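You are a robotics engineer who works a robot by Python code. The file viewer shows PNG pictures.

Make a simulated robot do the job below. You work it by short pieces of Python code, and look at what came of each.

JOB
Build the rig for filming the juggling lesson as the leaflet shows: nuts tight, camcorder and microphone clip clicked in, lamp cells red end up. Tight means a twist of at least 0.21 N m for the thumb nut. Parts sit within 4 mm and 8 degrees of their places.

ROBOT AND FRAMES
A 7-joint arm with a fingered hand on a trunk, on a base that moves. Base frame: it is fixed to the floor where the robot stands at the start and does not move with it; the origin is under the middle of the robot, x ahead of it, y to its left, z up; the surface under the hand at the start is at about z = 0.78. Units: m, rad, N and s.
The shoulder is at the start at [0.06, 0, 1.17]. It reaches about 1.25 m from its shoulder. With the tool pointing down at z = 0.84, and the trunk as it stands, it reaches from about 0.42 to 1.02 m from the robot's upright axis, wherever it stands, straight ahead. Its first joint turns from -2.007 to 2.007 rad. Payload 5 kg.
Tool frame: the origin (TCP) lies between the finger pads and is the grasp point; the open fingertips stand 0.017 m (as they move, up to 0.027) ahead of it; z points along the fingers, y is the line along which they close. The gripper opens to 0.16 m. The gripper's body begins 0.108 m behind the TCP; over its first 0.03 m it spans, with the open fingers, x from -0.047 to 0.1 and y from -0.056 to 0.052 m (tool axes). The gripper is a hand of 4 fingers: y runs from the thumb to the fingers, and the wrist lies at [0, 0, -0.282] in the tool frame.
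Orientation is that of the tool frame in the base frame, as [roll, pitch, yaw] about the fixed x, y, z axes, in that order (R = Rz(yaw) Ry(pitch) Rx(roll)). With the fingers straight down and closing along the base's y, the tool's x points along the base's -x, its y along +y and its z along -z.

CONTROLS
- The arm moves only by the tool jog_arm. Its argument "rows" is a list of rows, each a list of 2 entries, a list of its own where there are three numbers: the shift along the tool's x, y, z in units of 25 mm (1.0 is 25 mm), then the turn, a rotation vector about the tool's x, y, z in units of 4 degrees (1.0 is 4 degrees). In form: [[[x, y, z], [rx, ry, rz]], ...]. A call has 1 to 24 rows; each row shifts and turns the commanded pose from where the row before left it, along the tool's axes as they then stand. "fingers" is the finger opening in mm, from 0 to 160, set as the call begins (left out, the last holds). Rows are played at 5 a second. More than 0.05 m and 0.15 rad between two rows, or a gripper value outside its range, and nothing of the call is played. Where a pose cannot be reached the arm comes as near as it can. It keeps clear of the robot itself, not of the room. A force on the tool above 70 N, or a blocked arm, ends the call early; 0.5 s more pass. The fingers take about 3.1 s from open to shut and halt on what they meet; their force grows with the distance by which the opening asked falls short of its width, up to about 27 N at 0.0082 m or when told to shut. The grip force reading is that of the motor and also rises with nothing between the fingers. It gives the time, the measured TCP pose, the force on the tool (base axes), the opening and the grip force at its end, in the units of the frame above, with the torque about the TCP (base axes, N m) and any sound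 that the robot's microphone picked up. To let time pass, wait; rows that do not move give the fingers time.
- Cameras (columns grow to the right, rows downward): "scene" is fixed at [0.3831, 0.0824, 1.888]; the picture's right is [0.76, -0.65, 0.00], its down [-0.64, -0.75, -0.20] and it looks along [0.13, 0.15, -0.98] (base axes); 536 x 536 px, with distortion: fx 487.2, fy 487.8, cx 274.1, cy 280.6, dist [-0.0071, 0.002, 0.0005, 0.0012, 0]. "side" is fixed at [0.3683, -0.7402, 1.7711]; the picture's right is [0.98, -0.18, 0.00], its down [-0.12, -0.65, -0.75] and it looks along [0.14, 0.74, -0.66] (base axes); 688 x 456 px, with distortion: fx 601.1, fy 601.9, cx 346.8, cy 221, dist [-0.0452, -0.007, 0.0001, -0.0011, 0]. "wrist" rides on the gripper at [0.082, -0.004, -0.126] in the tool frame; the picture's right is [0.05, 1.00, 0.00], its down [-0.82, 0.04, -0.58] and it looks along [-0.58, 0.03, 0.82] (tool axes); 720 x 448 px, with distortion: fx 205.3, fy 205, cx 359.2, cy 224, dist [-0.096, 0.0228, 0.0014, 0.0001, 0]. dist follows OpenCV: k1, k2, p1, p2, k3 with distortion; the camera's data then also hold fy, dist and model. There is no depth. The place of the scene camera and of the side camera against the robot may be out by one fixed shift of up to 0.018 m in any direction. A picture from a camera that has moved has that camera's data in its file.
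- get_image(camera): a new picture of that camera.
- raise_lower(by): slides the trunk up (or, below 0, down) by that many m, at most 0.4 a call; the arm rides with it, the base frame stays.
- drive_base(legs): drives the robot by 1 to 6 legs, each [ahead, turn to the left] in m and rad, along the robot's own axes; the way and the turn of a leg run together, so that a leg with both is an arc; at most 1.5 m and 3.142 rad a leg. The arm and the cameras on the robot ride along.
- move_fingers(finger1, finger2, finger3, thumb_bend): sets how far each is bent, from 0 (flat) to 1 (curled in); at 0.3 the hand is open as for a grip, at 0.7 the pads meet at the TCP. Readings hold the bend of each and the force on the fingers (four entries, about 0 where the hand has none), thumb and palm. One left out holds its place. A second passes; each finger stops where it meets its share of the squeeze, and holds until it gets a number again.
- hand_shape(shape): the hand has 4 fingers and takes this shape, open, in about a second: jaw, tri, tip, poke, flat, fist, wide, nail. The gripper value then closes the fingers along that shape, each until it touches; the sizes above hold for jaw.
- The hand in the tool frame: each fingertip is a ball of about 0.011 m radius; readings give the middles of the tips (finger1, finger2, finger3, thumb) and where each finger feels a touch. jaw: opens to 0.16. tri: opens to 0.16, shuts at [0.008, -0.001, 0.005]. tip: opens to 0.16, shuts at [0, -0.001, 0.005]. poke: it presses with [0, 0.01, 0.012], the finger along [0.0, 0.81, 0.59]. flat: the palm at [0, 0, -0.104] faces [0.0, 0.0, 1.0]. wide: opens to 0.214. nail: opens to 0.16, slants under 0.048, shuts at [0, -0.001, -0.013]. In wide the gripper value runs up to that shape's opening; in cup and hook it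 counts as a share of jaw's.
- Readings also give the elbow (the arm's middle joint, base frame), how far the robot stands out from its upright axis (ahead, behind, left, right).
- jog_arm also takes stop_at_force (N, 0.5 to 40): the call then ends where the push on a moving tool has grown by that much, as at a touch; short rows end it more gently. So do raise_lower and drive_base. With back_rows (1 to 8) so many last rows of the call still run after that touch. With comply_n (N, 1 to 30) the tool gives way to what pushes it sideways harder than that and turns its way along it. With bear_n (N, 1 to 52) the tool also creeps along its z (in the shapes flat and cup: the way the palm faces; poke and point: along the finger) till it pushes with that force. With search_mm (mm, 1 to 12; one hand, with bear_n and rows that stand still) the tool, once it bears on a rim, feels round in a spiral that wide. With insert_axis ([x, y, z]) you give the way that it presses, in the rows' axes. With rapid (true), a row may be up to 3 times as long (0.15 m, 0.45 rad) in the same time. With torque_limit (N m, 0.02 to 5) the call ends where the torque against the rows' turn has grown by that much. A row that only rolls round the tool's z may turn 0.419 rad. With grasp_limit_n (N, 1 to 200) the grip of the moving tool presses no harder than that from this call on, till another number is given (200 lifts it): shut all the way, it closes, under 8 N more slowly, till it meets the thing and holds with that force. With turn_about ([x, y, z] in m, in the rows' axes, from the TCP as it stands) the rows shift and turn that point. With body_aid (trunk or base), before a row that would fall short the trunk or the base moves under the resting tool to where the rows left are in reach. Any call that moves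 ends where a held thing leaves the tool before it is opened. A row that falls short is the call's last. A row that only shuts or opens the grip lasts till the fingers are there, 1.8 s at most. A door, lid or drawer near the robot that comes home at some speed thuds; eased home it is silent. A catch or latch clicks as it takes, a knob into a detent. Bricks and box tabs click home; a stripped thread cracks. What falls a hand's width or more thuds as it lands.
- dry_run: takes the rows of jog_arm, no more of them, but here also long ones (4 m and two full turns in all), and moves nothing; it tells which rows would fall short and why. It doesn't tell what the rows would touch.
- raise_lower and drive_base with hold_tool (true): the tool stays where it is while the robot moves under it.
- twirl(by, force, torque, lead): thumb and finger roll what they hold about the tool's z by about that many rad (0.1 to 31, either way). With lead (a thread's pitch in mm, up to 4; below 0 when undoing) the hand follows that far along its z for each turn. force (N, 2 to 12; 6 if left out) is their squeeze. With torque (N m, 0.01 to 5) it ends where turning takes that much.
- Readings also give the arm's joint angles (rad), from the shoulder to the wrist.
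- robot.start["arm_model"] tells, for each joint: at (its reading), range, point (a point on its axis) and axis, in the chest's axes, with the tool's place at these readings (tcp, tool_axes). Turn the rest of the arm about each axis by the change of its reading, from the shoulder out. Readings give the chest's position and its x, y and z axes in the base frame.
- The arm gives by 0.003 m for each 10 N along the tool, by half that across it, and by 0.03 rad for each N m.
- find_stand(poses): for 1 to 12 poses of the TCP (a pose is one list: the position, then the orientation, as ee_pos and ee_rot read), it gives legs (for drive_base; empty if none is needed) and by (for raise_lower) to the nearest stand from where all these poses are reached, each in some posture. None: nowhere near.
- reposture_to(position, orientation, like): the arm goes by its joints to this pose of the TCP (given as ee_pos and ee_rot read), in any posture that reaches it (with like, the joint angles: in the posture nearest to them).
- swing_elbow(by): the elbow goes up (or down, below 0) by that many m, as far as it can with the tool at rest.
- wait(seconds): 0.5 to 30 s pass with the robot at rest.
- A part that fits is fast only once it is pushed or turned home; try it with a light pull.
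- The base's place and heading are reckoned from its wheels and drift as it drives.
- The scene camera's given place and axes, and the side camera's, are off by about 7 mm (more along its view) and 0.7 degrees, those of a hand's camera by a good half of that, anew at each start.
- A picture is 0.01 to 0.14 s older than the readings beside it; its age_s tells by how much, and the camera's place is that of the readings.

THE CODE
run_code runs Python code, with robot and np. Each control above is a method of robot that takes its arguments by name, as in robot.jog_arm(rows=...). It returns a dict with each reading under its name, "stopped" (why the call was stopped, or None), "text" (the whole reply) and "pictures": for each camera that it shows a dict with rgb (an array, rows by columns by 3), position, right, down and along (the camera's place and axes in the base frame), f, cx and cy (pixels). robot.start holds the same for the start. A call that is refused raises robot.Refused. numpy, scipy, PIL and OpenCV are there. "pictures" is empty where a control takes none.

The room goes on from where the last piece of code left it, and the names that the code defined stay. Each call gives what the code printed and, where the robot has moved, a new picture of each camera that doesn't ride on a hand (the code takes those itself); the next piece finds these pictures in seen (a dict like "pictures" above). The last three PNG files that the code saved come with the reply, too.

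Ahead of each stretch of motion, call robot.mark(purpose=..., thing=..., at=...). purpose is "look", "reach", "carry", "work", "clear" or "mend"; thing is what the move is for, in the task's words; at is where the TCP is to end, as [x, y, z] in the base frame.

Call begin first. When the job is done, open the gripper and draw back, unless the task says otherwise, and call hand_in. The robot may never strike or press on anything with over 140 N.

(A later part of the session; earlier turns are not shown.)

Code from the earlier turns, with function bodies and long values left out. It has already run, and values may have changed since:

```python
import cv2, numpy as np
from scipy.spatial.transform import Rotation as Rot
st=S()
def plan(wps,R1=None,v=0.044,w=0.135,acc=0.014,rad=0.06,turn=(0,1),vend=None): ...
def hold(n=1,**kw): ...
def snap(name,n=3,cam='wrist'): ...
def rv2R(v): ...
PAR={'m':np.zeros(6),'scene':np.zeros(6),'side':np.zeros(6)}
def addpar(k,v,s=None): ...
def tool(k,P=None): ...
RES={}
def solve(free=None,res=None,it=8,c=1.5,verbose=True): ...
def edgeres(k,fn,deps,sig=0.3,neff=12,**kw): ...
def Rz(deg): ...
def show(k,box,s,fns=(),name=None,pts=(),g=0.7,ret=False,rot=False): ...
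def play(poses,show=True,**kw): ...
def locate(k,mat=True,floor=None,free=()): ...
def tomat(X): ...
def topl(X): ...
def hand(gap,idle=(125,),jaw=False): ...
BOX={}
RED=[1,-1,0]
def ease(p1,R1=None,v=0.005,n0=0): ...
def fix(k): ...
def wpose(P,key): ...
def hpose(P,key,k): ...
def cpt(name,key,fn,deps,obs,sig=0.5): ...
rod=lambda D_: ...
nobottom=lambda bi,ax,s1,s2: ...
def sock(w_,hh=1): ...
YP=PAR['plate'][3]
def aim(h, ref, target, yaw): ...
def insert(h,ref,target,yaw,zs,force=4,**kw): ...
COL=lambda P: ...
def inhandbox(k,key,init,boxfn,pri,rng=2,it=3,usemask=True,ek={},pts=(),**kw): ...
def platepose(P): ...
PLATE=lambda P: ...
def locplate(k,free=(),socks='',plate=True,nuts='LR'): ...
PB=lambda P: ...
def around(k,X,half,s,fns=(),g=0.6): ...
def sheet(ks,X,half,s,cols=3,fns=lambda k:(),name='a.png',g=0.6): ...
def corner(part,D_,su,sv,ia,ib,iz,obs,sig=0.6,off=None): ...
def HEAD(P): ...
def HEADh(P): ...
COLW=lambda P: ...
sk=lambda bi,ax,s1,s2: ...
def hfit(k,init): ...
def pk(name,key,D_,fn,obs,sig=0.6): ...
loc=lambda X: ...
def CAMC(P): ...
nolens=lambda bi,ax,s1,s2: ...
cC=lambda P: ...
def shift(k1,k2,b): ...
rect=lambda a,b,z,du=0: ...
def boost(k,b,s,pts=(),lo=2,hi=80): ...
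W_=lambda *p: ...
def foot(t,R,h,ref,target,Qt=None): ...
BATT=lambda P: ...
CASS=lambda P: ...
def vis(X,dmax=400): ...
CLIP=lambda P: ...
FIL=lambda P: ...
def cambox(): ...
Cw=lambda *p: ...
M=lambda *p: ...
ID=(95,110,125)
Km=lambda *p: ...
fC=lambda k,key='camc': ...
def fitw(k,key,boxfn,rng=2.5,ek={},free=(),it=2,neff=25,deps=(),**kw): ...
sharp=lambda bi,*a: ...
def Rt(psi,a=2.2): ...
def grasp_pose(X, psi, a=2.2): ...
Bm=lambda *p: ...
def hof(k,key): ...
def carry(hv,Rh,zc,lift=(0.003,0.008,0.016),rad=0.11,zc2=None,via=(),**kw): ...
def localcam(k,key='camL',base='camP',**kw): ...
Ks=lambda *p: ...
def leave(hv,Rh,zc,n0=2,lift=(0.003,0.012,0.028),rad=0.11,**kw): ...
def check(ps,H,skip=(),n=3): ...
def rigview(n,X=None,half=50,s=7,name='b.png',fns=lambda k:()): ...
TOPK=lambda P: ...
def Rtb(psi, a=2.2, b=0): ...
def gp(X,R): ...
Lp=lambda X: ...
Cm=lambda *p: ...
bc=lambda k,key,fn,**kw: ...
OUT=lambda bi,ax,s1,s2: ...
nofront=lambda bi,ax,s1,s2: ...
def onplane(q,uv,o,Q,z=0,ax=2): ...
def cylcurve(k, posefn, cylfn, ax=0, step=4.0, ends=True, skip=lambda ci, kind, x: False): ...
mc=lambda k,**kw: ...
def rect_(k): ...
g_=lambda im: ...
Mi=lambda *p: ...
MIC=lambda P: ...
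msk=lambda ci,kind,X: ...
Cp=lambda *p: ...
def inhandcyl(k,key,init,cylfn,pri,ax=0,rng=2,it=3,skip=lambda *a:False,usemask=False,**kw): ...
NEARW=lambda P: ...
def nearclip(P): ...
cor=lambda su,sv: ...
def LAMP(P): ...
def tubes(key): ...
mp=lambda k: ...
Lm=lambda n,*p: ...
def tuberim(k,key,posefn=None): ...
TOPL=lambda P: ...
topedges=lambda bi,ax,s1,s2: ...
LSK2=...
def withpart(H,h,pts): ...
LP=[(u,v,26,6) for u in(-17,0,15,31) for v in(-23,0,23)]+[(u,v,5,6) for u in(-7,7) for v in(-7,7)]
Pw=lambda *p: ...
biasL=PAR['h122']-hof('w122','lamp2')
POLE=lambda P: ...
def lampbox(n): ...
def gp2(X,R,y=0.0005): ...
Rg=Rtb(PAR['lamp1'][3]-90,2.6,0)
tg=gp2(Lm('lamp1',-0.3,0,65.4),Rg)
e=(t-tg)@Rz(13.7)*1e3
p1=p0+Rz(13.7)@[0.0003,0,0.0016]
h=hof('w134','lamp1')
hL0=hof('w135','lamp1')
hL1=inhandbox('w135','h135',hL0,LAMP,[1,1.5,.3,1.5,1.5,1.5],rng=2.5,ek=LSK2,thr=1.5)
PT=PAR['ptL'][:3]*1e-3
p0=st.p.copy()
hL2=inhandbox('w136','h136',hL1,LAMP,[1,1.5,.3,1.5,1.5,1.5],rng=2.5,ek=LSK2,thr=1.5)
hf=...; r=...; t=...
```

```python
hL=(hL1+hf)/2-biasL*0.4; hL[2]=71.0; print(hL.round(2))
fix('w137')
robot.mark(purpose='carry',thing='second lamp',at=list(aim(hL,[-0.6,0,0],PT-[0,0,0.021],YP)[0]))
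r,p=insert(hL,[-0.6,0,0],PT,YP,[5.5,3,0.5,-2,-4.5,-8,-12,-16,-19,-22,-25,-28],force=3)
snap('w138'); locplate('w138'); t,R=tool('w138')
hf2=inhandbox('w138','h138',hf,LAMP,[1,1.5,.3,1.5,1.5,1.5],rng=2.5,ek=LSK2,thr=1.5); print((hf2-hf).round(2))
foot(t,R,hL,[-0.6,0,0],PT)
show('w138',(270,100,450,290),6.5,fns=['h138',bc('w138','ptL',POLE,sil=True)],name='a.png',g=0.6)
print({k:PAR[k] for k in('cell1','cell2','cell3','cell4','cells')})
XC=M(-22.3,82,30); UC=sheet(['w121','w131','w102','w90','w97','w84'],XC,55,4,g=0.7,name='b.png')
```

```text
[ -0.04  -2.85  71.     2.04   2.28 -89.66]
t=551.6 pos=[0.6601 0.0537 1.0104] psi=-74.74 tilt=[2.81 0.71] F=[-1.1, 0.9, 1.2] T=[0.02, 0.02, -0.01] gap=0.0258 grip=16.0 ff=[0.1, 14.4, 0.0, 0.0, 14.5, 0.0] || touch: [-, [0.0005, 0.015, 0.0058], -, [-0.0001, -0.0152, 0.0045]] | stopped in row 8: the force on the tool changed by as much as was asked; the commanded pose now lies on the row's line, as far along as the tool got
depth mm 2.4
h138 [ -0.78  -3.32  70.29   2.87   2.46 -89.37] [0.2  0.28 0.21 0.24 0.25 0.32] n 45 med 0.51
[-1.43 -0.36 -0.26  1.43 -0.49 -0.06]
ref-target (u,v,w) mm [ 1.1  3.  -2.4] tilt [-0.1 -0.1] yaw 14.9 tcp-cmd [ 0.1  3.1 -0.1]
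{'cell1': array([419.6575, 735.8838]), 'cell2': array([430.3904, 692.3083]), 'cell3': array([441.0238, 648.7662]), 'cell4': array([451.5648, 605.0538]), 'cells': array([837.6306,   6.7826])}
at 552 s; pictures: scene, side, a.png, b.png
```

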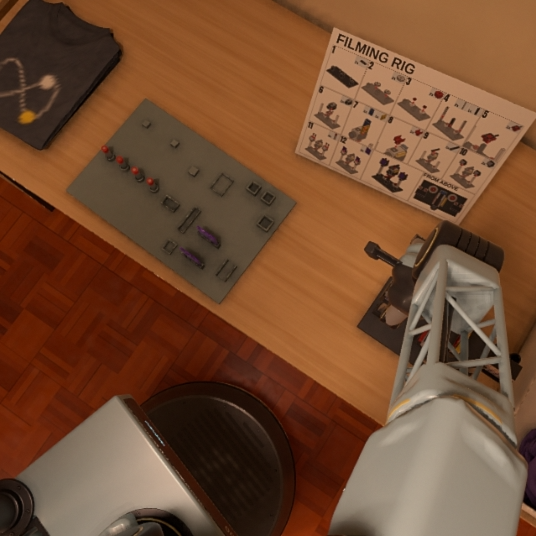

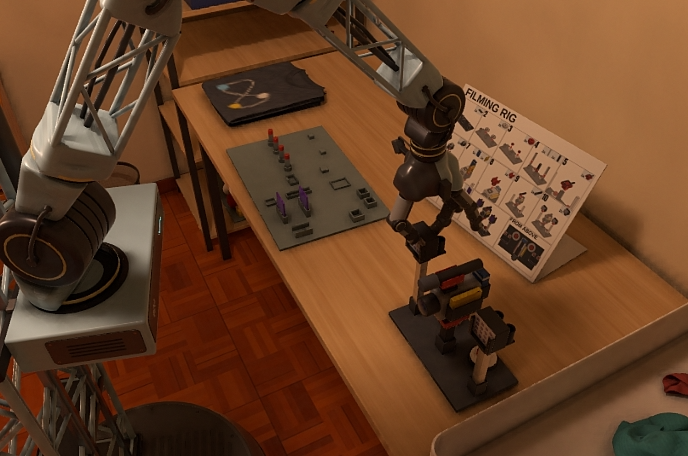

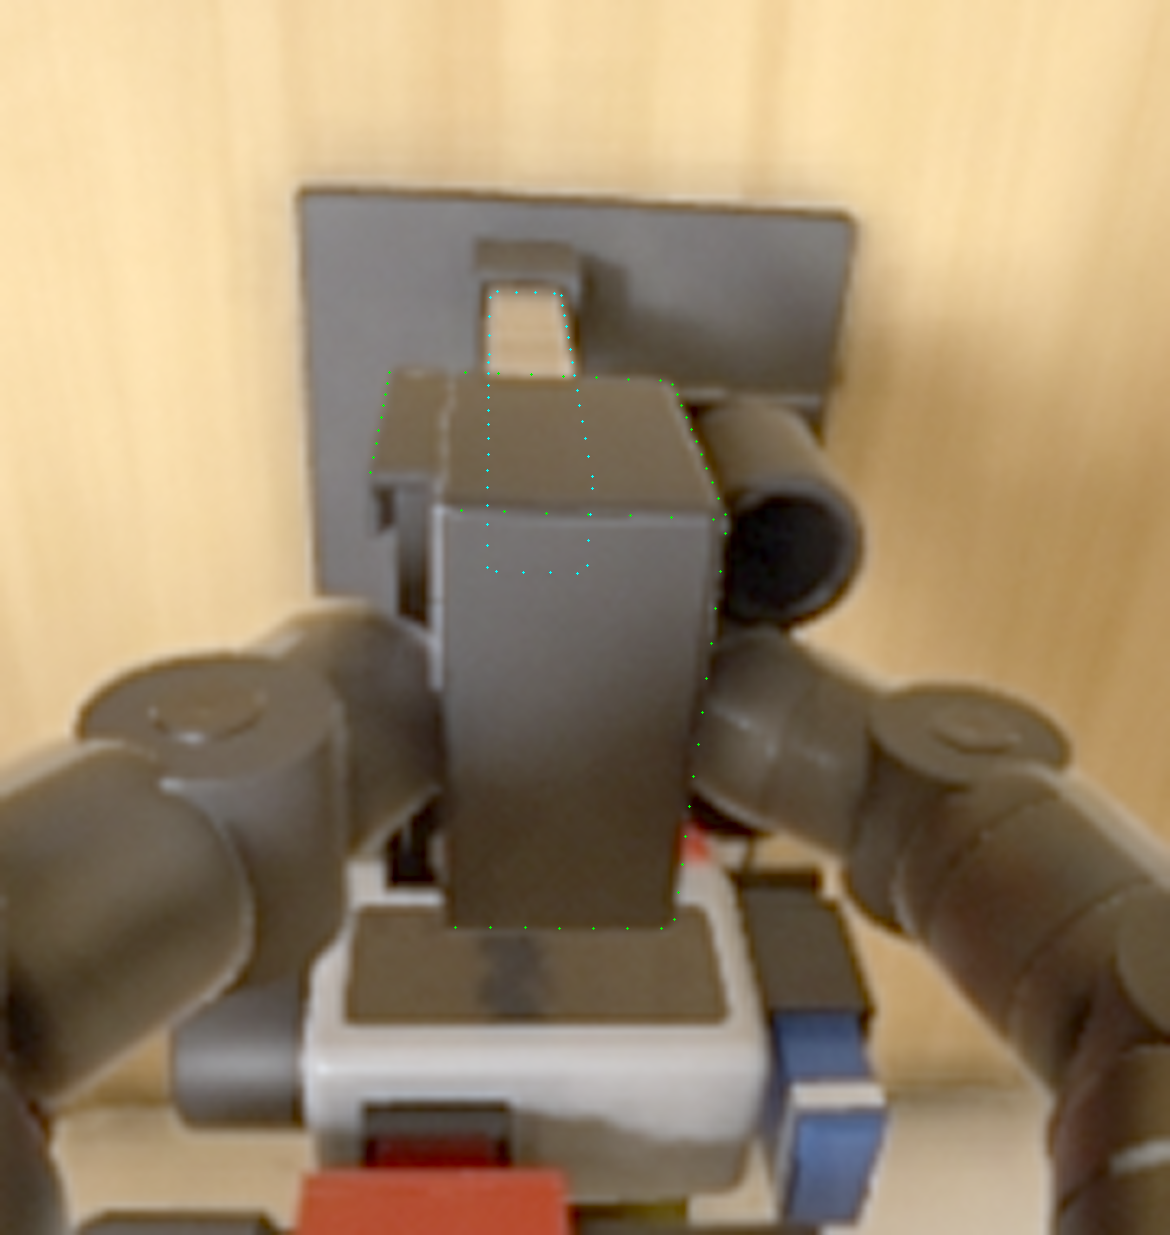

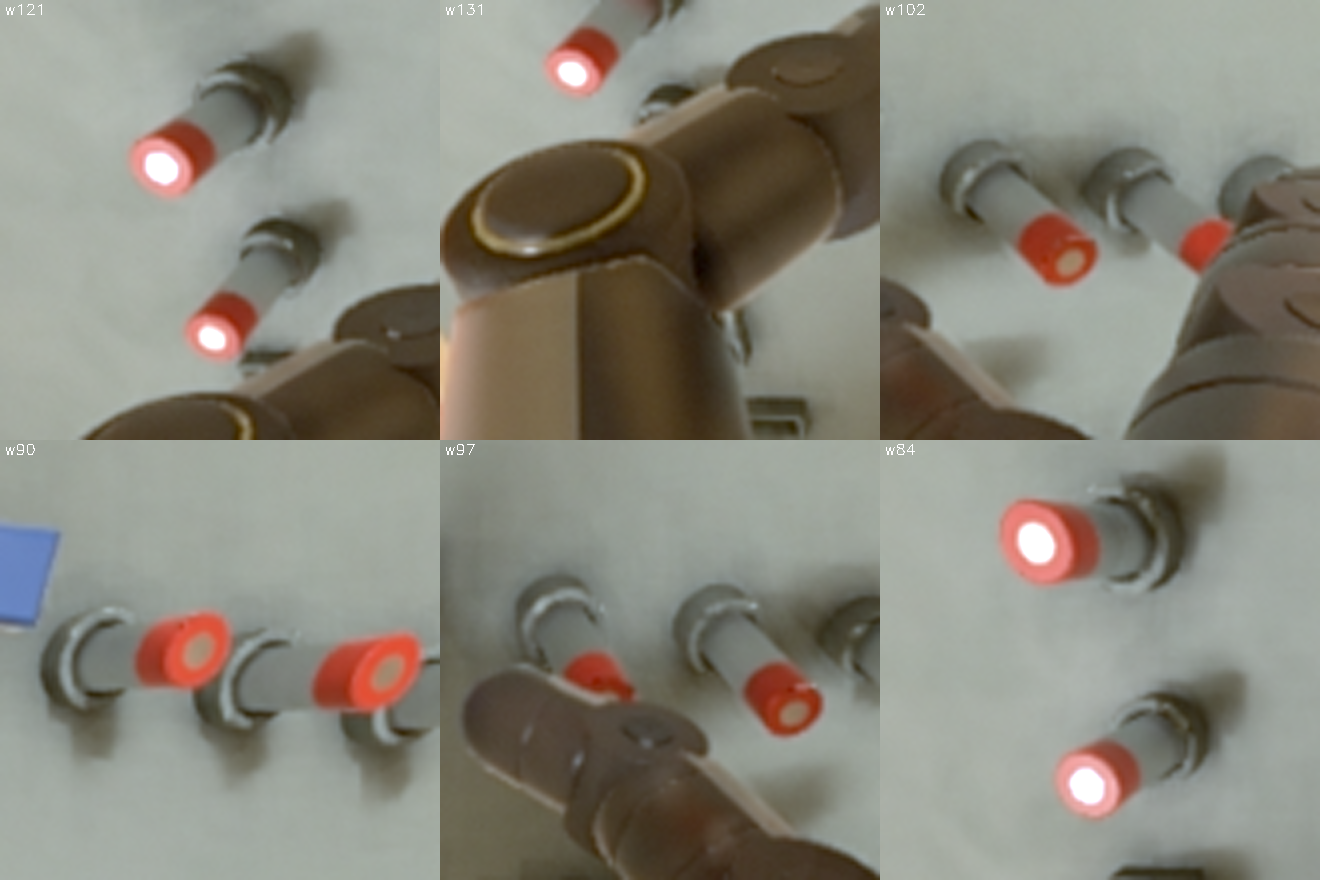

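```python
fix('w138'); hL2=hL+(hf2-hf)*0.7; hL2[2]=71
robot.mark(purpose='carry',thing='second lamp',at=list(aim(hL,[-0.6,0,0],PT-[0,0,0.021],YP)[0]))
p,R=aim(hL2,[-0.6,0,0],PT+Rz(YP)@[0.0002,0.0003,0],YP); print(((p-st.p)@Rz(YP)*1e3).round(1))
p0=st.p.copy(); R0=st.R; rv=Rot.from_matrix(R0.T@R).as_rotvec()
ps=[(np.r_[p0[:2]+(p[:2]-p0[:2])*f,p[2]+z*1e-3],R0@rv2R(rv*f)) for f,z in((0.35,-2),(0.7,-2),(1,-3),(1,-5),(1,-8),(1,-12),(1,-16),(1,-19),(1,-22),(1,-25),(1,-28))]
r=play(ps,stop_at_force=3.5); print('depth',(p[2]-st.p[2])*1e3)
snap('w139'); locplate('w139'); t,R=tool('w139')
hf3=inhandbox('w139','h139',hf,LAMP,[1,1.5,.3,1.5,1.5,1.5],rng=2.5,ek=LSK2,thr=1.5); print((hf3-hf).round(2))
foot(t,R,hL+(hf3-hf)*[1,1,0,1,1,1],[-0.6,0,0],PT)
show('w139',(270,100,450,290),6.5,fns=['h139',bc('w139','ptL',POLE,sil=True)],name='a.png',g=0.6);
```

```text
[-0.9 -2.7  2.4]
t=554.3 pos=[0.6594 0.0506 0.9907] psi=-74.78 tilt=[2.85 1.43] F=[0.3, -1.0, 1.2] T=[-0.04, 0.02, 0.03] gap=0.0258 grip=15.6 ff=[0.0, 14.5, 0.1, 0.0, 14.4, 0.0] || touch: [-, [0.0001, 0.0152, 0.0061], -, [0.0006, -0.0151, 0.0037]] | stopped in row 11: the force on the tool changed by as much as was asked; the commanded pose now lies on the row's line, as far along as the tool got
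depth 22.06524872805482
h139 [ -0.18  -2.91  70.07   2.22   2.59 -89.63] [0.2  0.28 0.22 0.24 0.25 0.34] n 45 med 0.66
[-0.83  0.05 -0.48  0.78 -0.36 -0.32]
ref-target (u,v,w) mm [  0.    0.1 -22.1] tilt [-0.  -0.1] yaw 15.2 tcp-cmd [-0.3 -0.4 -0.1]
at 554 s; pictures: scene, side, a.png
```

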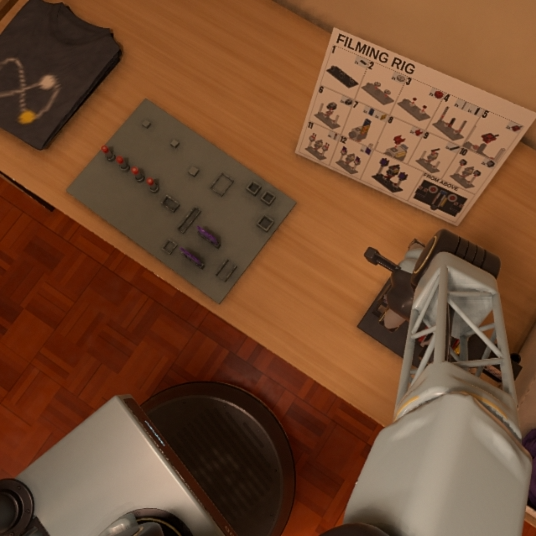

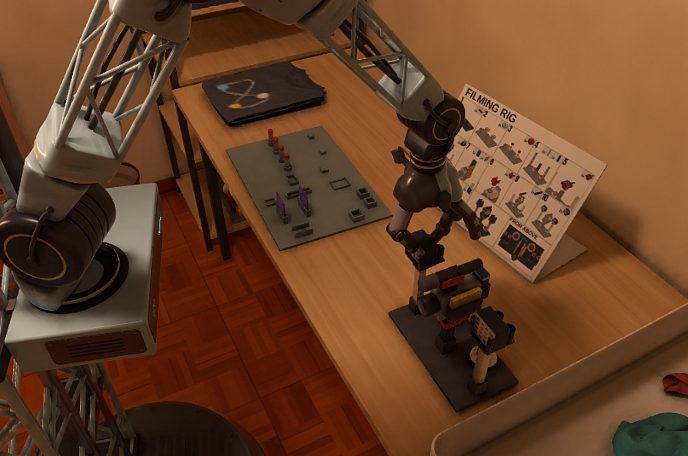

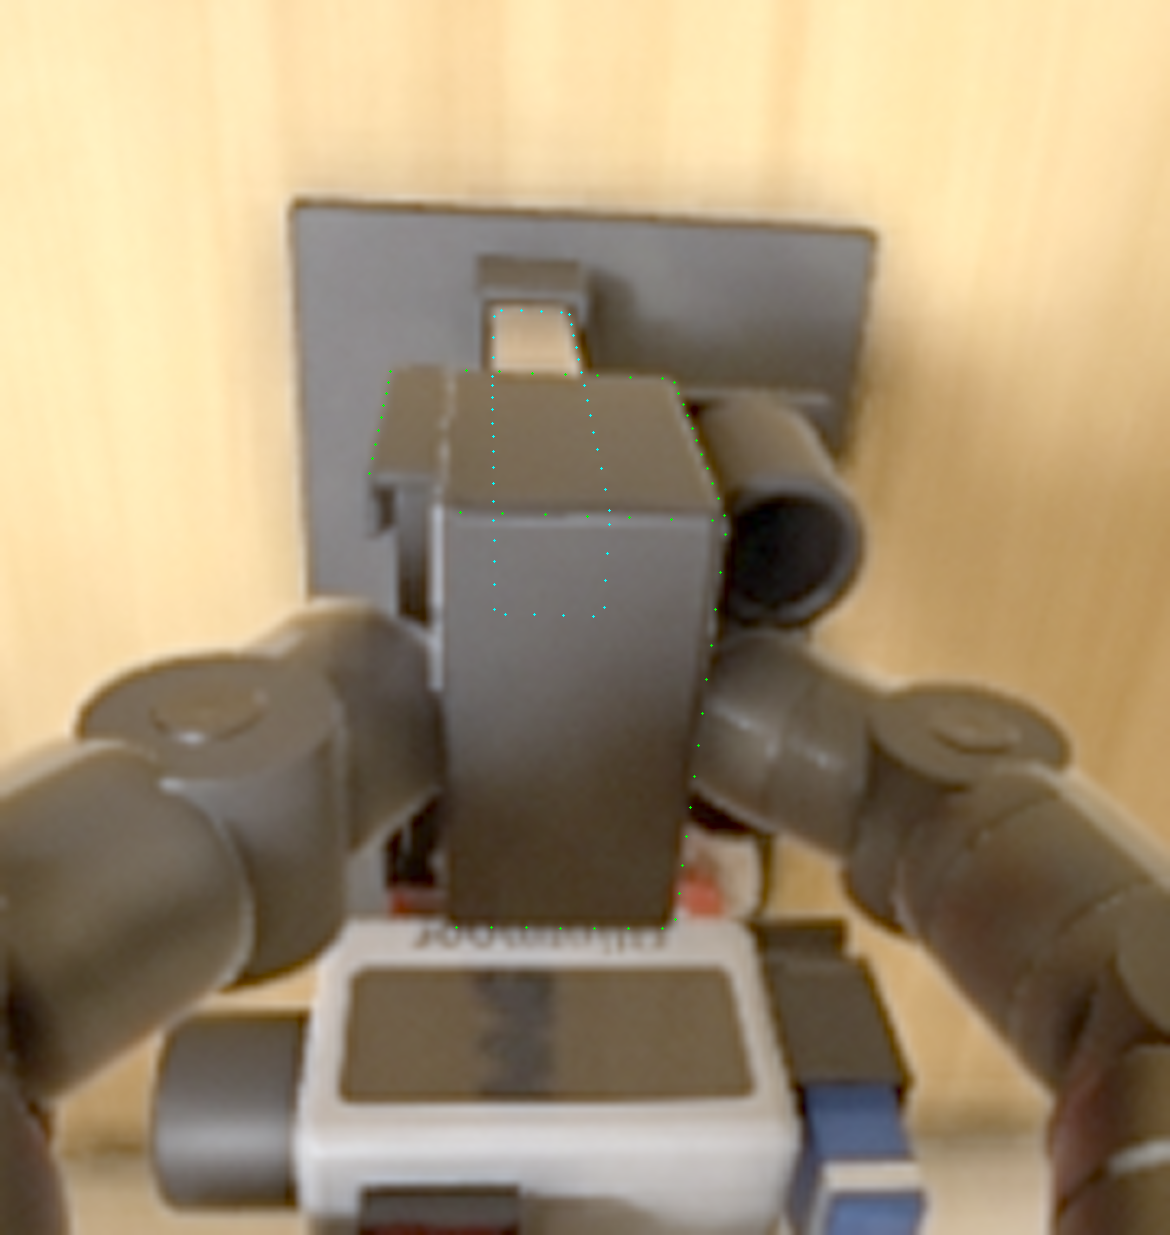

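```python
addpar('lampL',[*(PT*1e3+Rz(YP)@[0.6,0,-21.8]),YP,0,0],[1,1,0.3,1.5,1.5,1.5]); lampbox('lampL')
for i in range(1,5): addpar('C%d'%i,[*PAR['cell%d'%i],786.86,13.7,0,0],[0.7,0.7,0.05,0.01,0.6,0.6])
addpar('celD',[7.0,35.5,50.3],[0.3,3,1])
CELL=lambda P:[(13,P['celD'][1],P['celD'][0]),(P['celD'][1],P['celD'][2],P['celD'][0]+1e-3)]
def redcurve(k,posefn):
    return cylcurve(k,posefn,lambda P:[(P['celD'][1],P['celD'][2],P['celD'][0])],ax=2,step=3)
for it in range(2):
    for i,ks in((4,['w121','w122','w102','w90','w84','w28','w52']),(3,['w121','w122','w97','w90','w84','w131','w28']),(2,['w131','w132','w90','w84','w28','w121']),(1,['w131','w132','w90','w28','w121'])):
        for k in ks: RES[f'e_C{i}_{k}']=edgeres(k,redcurve(k,lambda P,i=i:wpose(P,'C%d'%i)),['C%d'%i,'celD'],rng=2,neff=8,chan=RED,thr=4)
    solve(free=['C1','C2','C3','C4','celD'])
print(PAR['celD'],[tomat(Lm('C%d'%i,0,0,45)).round(1) for i in range(1,5)])
def cellgrasp(i):
    Rg=Rtb(-76.0,2.8,0); return gp2(Lm('C%d'%i,0,0,44.6),Rg,0.0006),Rg
tg,Rg=cellgrasp(4); hv=tg+[0,0,0.027]
fix('w139'); ps=leave(hv,Rg,1.03,zc2=0.97); check(ps,hand(38,ID),n=5)
robot.mark(purpose='reach',thing='first cell',at=list(tg))
r=play(ps,fingers=38)
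snap('w140'); locate('w140'); t,R=tool('w140'); print('tcp-hover (u,v,w)',((t-hv)@Rz(13.7)*1e3).round(1),np.degrees(Rot.from_matrix(Rg.T@R).as_rotvec()))
show('w140',(280,100,440,260),7,fns=[redcurve('w140',lambda P,i=i:wpose(P,'C%d'%i)) for i in (4,3)],name='a.png',g=0.7); rigview(140,Pw(-10,0,160),75,4.6)
```

```text
rms(sig) 1.09 491
rms(sig) 1.04 538
[ 6.7039 38.9208 50.7196] [array([-21.9, 195.2,  45. ]), array([-21.9, 150.3,  45. ]), array([-22. , 105.5,  45. ]), array([-22. ,  60.4,  45. ])]
rows 23
[(-2.5, 'lampLr', 'th', 1), (8.2, 'lampL', 'th', 4), (22.2, 'cell4', 'th', 22), (73.9, 'lampLf', 'f3', 8), (116.6, 'filtA', 'th', 16)]
t=560.1 pos=[0.4512 0.6054 0.8628] psi=-76.17 tilt=[2.87 0.47] F=[0.6, -0.7, -0.7] T=[0.01, 0.0, -0.04] gap=0.039 grip=0.0 ff=[0.1, 0.0, 0.0, 0.0, 0.0, 0.0]
tcp-hover (u,v,w) [ 0.2  0.6 -0.9] [-0.0787 -0.1697  0.1585]
at 560 s; pictures: scene, side, a.png, b.png
```

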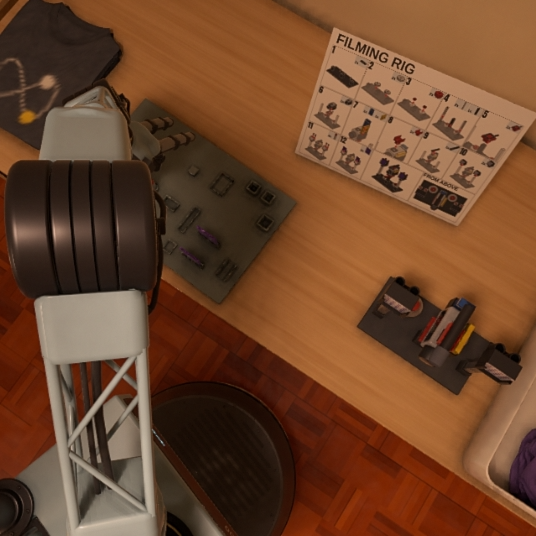

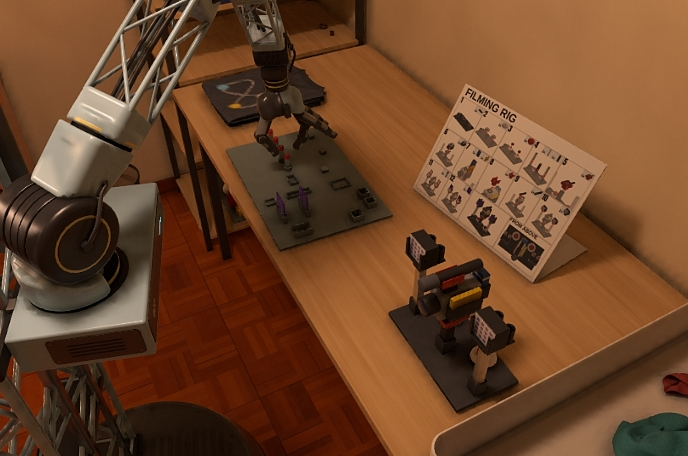

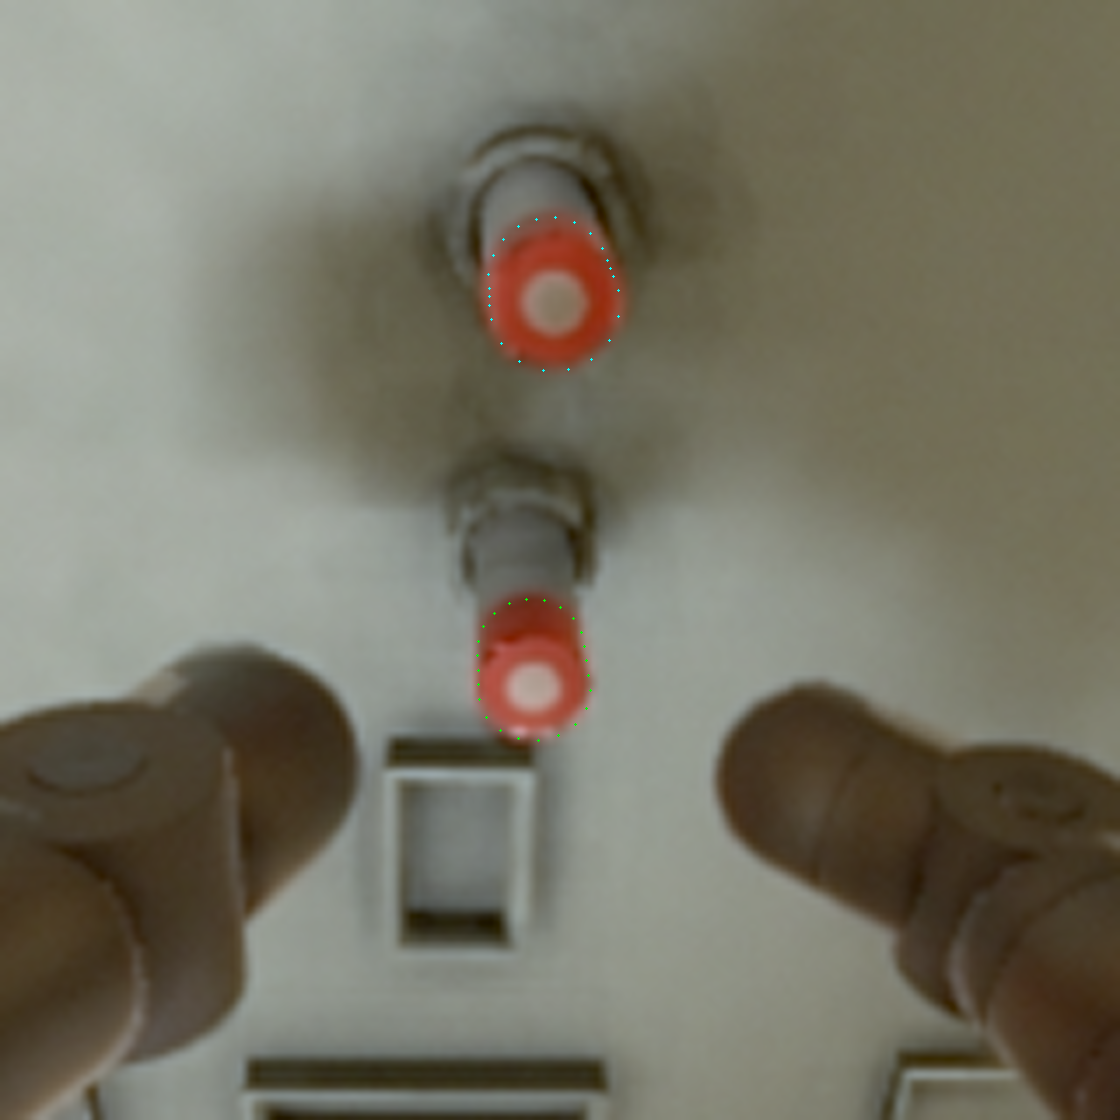

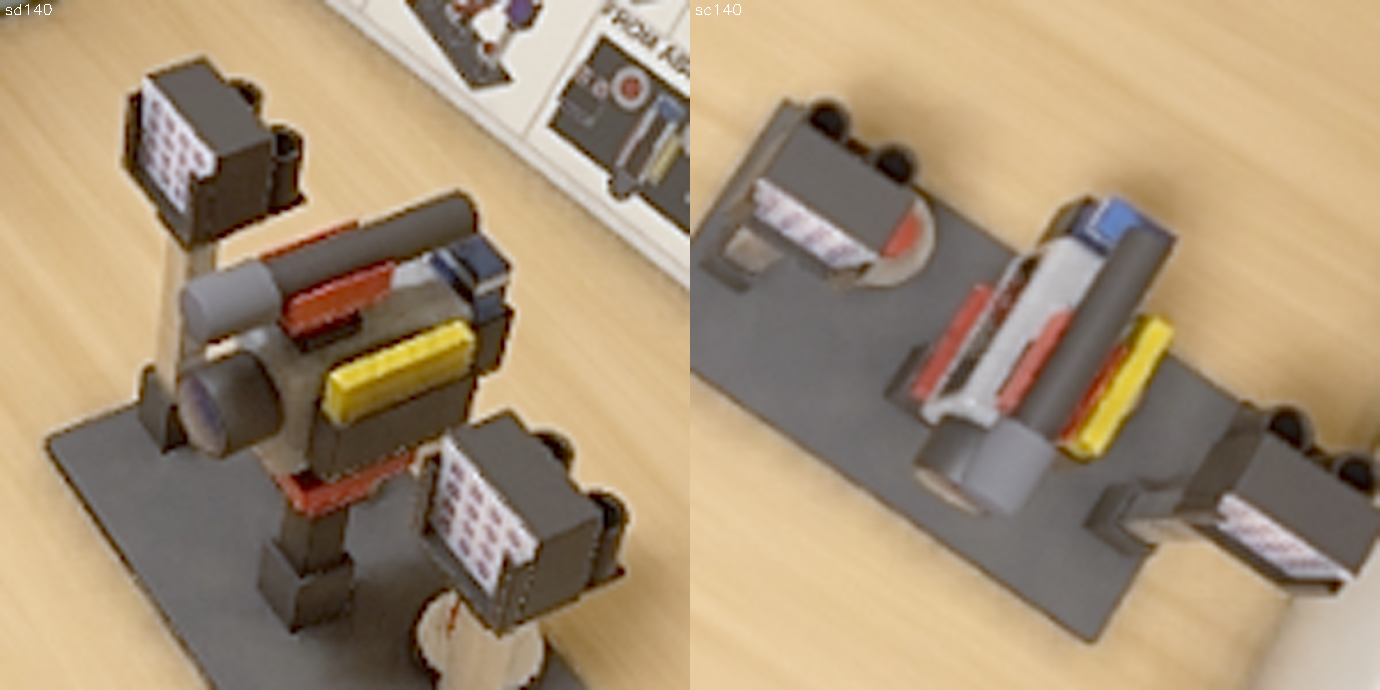

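```python
NV=[140]
def nv():
    NV[0]+=1; return 'w%d'%NV[0]
CEL3=lambda P:[(0,P['celD'][1],6.85),(P['celD'][1],P['celD'][2],6.9)]
def pickcell(i,k,hv):
    key='C%d'%i
    for it in range(2):
        RES[f'e_{key}_{k}']=edgeres(k,redcurve(k,lambda P:wpose(P,key)),[key],rng=2,neff=25,chan=RED,thr=4); solve(free=[key],verbose=False)
    tg,Rg=cellgrasp(i); off=tool(k)[0]-hv; fix(k)
    robot.mark(purpose='reach',thing='lamp cell',at=list(tg))
    r=play(ease(tg+0.25*off*[1,1,0.5],Rg,v=0.006,n0=2),fingers=25)
    k1=nv(); snap(k1,2); locate(k1); e=(tool(k1)[0]-tg)@Rz(13.7)*1e3; print('tcp-tg',e.round(1))
    if r['stopped'] or abs(e[0])>3 or abs(e[1])>2.2 or not -3<e[2]<1.8: return None
    d=-e*[0.7,0.7,0]*(np.abs(e)>0.7)
    r=play([(st.p+Rz(13.7)@d*1e-3,st.R)]*3,fingers=0,grasp_limit_n=10)
    k2=nv(); snap(k2,2); locate(k2); print('tcp-tg',((tool(k2)[0]-tg)@Rz(13.7)*1e3).round(1))
    h0=hof(k2,key); print(h0.round(2))
    addpar('h'+k2,h0,1)
    show(k2,(310,160,410,260),10,fns=[cylcurve(k2,lambda P:hpose(P,'h'+k2,k2),CEL3,ax=2)],name='a.png',g=0.7)
    return k2,h0
res=pickcell(4,'w140',hv)
```

```text
t=561.6 pos=[0.4503 0.6046 0.8369] psi=-75.78 tilt=[2.71 0.63] F=[0.2, 0.2, 0.5] T=[0.04, 0.01, 0.02] gap=0.024 grip=0.1 ff=[0.0, 0.1, 0.1, 0.0, 0.0, 0.1]
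tcp-tg [-0.2 -0.2  0.9]
t=563.5 pos=[0.4503 0.6047 0.8367] psi=-75.78 tilt=[2.71 0.63] F=[0.4, 0.0, -0.1] T=[0.01, 0.0, -0.03] gap=0.0106 grip=10.0 ff=[0.0, 8.5, 0.0, 0.0, 8.5, 0.0] || mean force: [-0.11, 0.01, 0.06] | touch: [-, [0.001, 0.0075, 0.0062], -, [0.0006, -0.0072, 0.0042]]
tcp-tg [-0.3  0.   0.8]
[ -0.11  -1.15  50.41   2.13   1.95 -89.5 ]
at 563 s; pictures: scene, side, a.png
```

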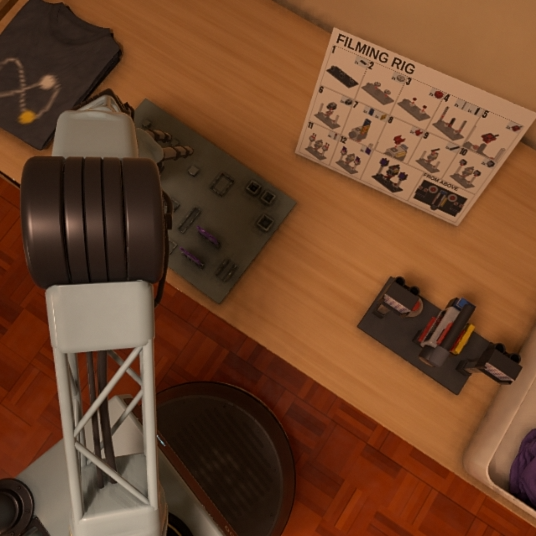

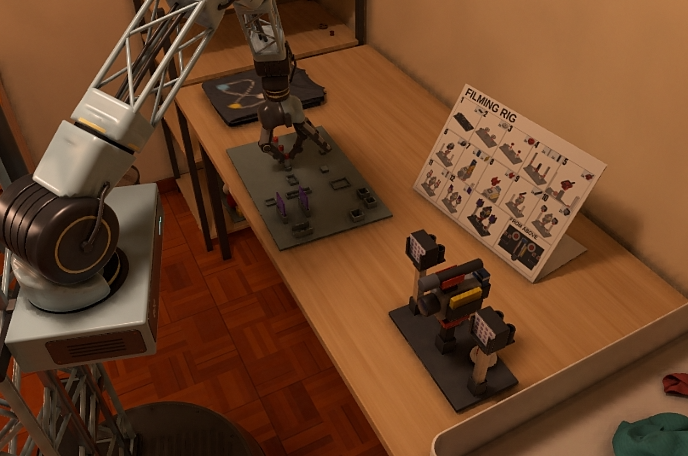

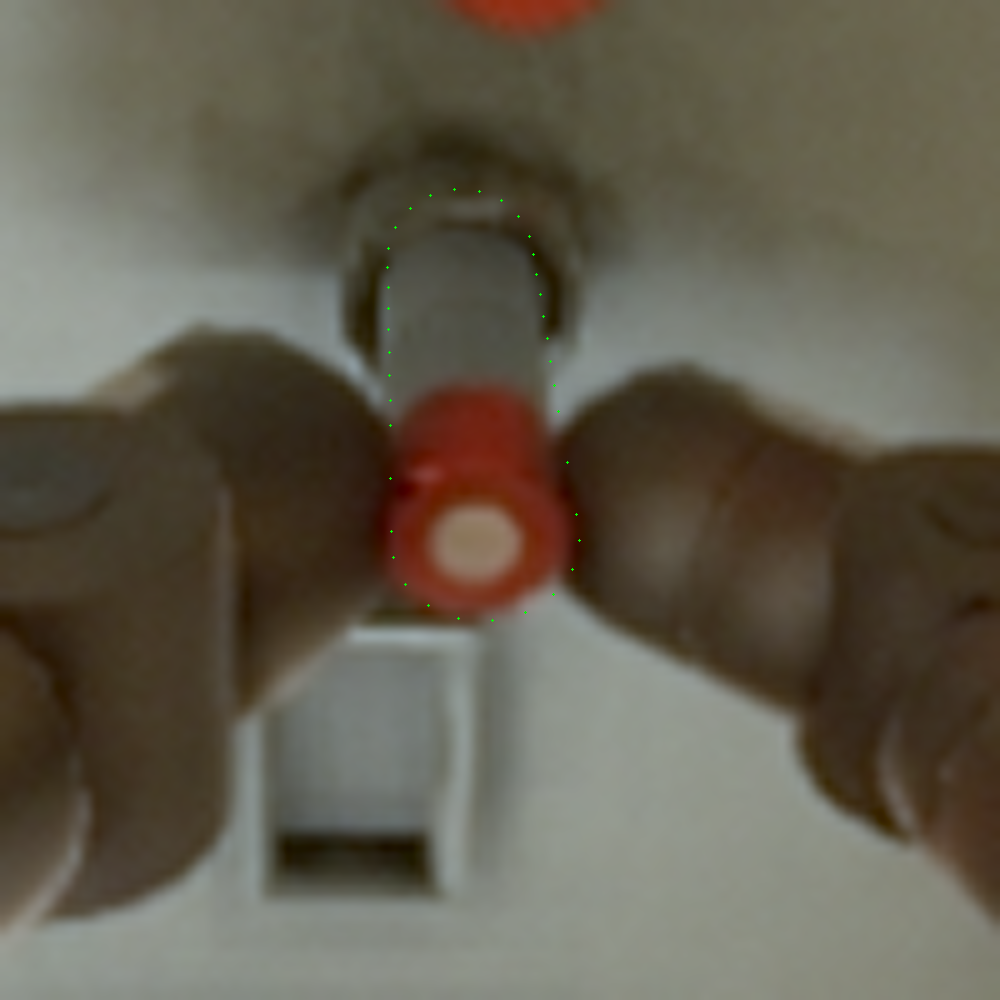

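```python
CP=[(0,0,z,7) for z in (7,20,35)]
def route(wps,R,lift,n0=0,rad=0.08,vend=0.011,turn=(0.15,0.85)):
    p0=st.p.copy(); ps=[(p0,st.R)]*n0+[(p0+[0,0,z],st.R) for z in lift]
    if ps: st.p=ps[-1][0]
    for v,acc,ve in((0.046,0.015,vend),(0.0495,0.018,vend),(0.0495,0.025,vend*1.2),(0.0498,0.033,vend*1.5)):
        q=plan(wps,R,v=v,acc=acc,rad=rad,vend=ve,turn=turn,w=0.148)
        if len(ps)+len(q)<=24: break
    st.p=p0; print('rows',len(ps)+len(q)); return ps+q
def carrycell(i,k2,h0,lamp,s):
    BOX.pop('cell%d'%i,None); fix(k2)
    hv,Rh=aim(h0,[0,0,0],Lm(lamp,27.5,s*16.3,77),YP); zc=1.097 if lamp=='lampR' else 1.07
    v0=125 if lamp=='lampR' else 250
    ps=route([st.p+[0,0,0.075],np.r_[Pw(5,v0,0)[:2],zc-(0.02 if lamp=='lampR' else 0.01)]]+([np.r_[Pw(12,30,0)[:2],zc]] if lamp=='lampR' else [])+[np.r_[hv[:2],zc],hv],Rh,(0.004,0.013),rad=0.06)
    check(ps,withpart(hand(14,ID),h0,CP),skip=('matS','ch%d'%i),n=5)
    return ps,hv
def hovercell(ps,hv,h0,lamp,s):
    robot.mark(purpose='carry',thing='lamp cell',at=list(hv-[0,0,0.036]))
    r=play(ps); k=nv(); snap(k); locplate(k); t,R=tool(k)
    h=inhandcyl(k,'h'+k,h0,CEL3,[1.2,1.2,0.2,1.5,1.5,0.1],ax=2,rng=2,thr=2,skip=lambda ci,kind,X:(kind in(1,-1) and X[2]>28))
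    addpar(lamp,PAR[lamp],[1,1,0.3,1,1,1])
    for kk in [x for x in RES if x.startswith(f'e_{lamp}_')]: RES.pop(kk)
    fitw(k,lamp,LAMP,ek=LSK2,thr=1.5); print(topl(PAR[lamp][:3]*1e-3))
    foot(t,R,h,[0,0,0],Lm(lamp,25.8,s*16.3,51.5))
    show(k,(300,130,420,250),9,fns=['h'+k,bc(k,lamp,LAMP,**LSK2),tubes(lamp)],name='a.png',g=0.55)
    return k,h
k2,h0=res
ps,hv=carrycell(4,k2,h0,'lampR',-1)
if len(ps)<=24: k3,h=hovercell(ps,hv,h0,'lampR',-1)
```

```text
rows 24
[(9.8, 'table', 'part', 1), (14.6, 'lampR', 'part', 23), (28.8, 'micP', 'part', 18), (30.1, 'cell3', 'part', 2), (32.6, 'lampL', 'part', 15)]
t=568.8 pos=[ 0.746  -0.1658  1.0459] psi=-74.77 tilt=[2.47 1.09] F=[0.5, 0.3, 0.2] T=[-0.02, -0.02, -0.02] gap=0.0105 grip=9.8 ff=[0.0, 8.0, 0.0, 0.0, 8.0, 0.0] || touch: [-, [0.0007, 0.0068, 0.0062], -, [0.0012, -0.0073, 0.0039]]
hw143 [ -0.02  -1.66  50.42   2.67   1.25 -89.5 ] [0.16 0.09 0.2  0.26 0.25 0.1 ] n 30 med 0.31
lampR [ 715.31 -156.97  919.83   14.6     0.28    1.22] [0.35 0.3  0.29 0.32 0.27 0.31] n 46 med 0.89
[ -13.3138 -106.7401  129.7553]
ref-target (u,v,w) mm [ 1.2  0.8 24.4] tilt [-0.3  0.5] yaw 14.8 tcp-cmd [-1.1  1.2 -1.2]
at 569 s; pictures: scene, side, a.png
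```

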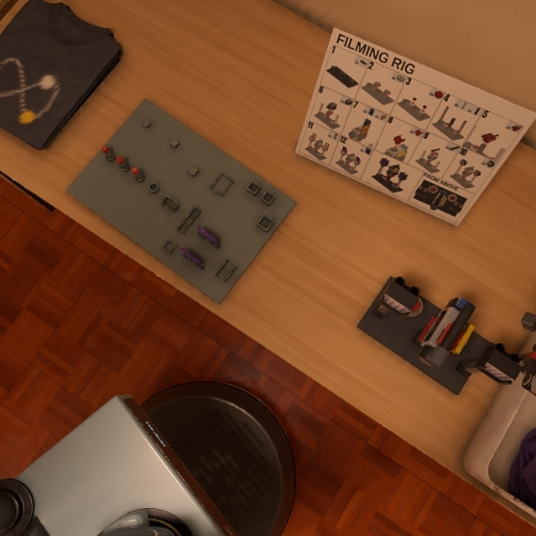

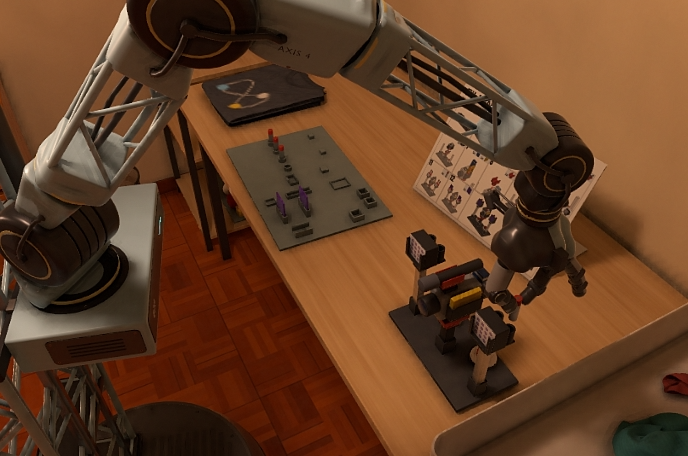

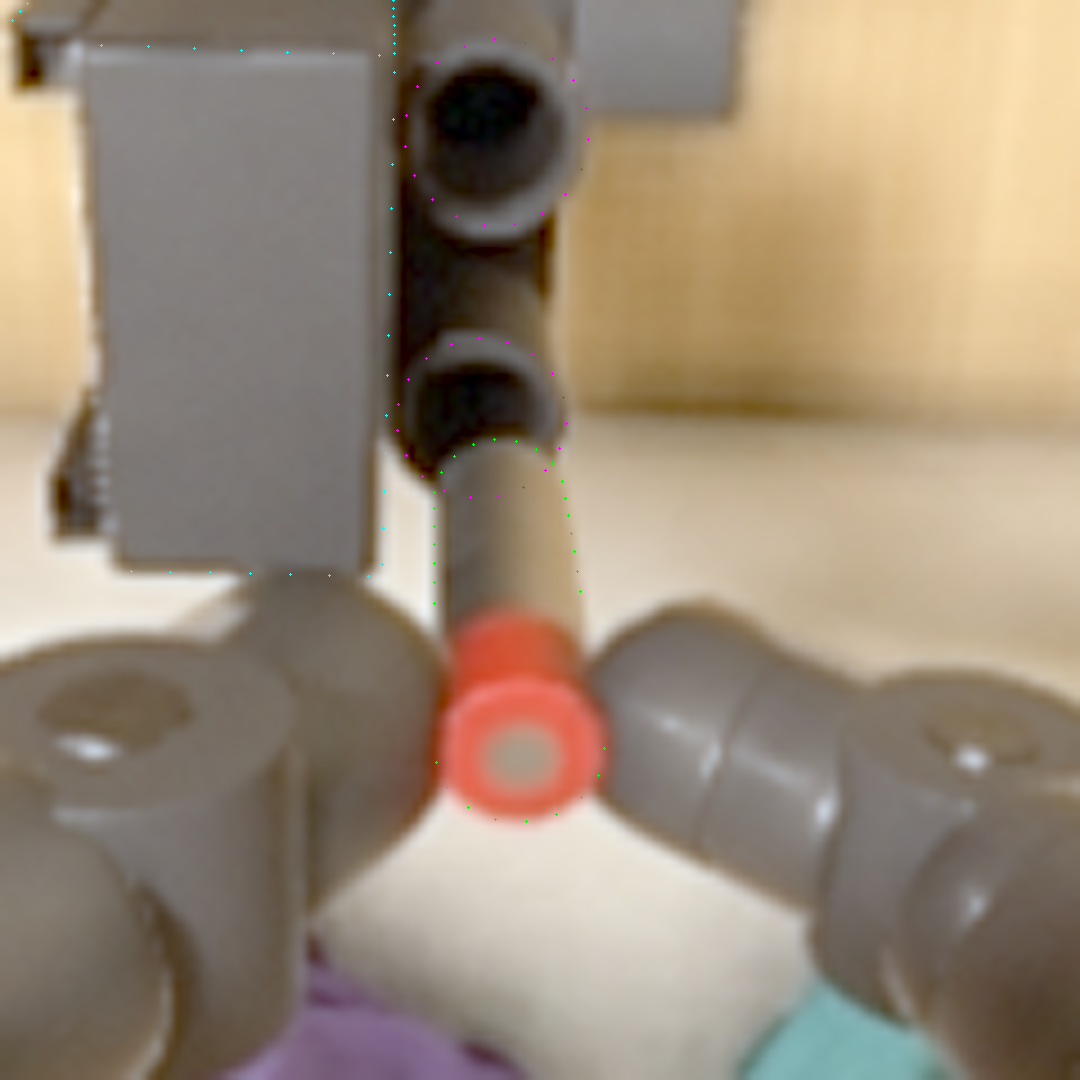

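```python
PAR['lampD'][8]=25.5; PAR['lampD'][9]=16.0; PAR['lampD'][11]=10.1
def insertcell(k,h,hv,lamp,s):
    off=tool(k)[0]-hv; fix(k); TB=Lm(lamp,25.5,s*16.0,51.5)
    robot.mark(purpose='carry',thing='lamp cell',at=list(aim(h,[0,0,0],TB-[0,0,0.011],YP)[0]))
    r,p=insert(h,[0,0,0],TB+0.3*off*[1,1,0],YP,[13,8,4,1,-2,-5,-8,-11],force=2.5)
    k2=nv(); snap(k2); locplate(k2); t,R=tool(k2)
    h2=inhandcyl(k2,'h'+k2,h,CEL3,[1.2,1.2,0.2,1.5,1.5,0.1],ax=2,rng=2,thr=2,skip=lambda ci,kind,X:(kind in(1,-1) and X[2]>28) or X[2]<13)
    foot(t,R,h,[0,0,0],TB)
    show(k2,(300,140,420,260),9,fns=['h'+k2,bc(k2,lamp,LAMP,**LSK2),tubes(lamp)],name='a.png',g=0.55)
    return k2,r
k4,r=insertcell(k3,h,hv,'lampR',-1)
```

```text
t=572.1 pos=[ 0.7451 -0.1684  1.0115] psi=-74.72 tilt=[2.23 1.32] F=[-0.4, 0.5, 1.1] T=[0.0, 0.03, 0.02] gap=0.0103 grip=10.2 ff=[0.0, 8.6, 0.0, 0.0, 10.1, 0.0] || touch: [-, [0.0016, 0.0067, 0.0061], -, [0.0004, -0.0075, 0.006]] | stopped in row 9: the force on the tool changed by as much as was asked; the commanded pose now lies on the row's line, as far along as the tool got
depth mm 10.0
hw144 [  0.36  -1.32  50.41   2.12   1.6  -89.5 ] [0.79 0.29 0.2  0.72 0.92 0.1 ] n 14 med 0.86
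ref-target (u,v,w) mm [ -0.4  -3.1 -10.4] tilt [0.  0.4] yaw 14.9 tcp-cmd [ 0.8 -3.2 -0.4]
at 572 s; pictures: scene, side, a.png
```

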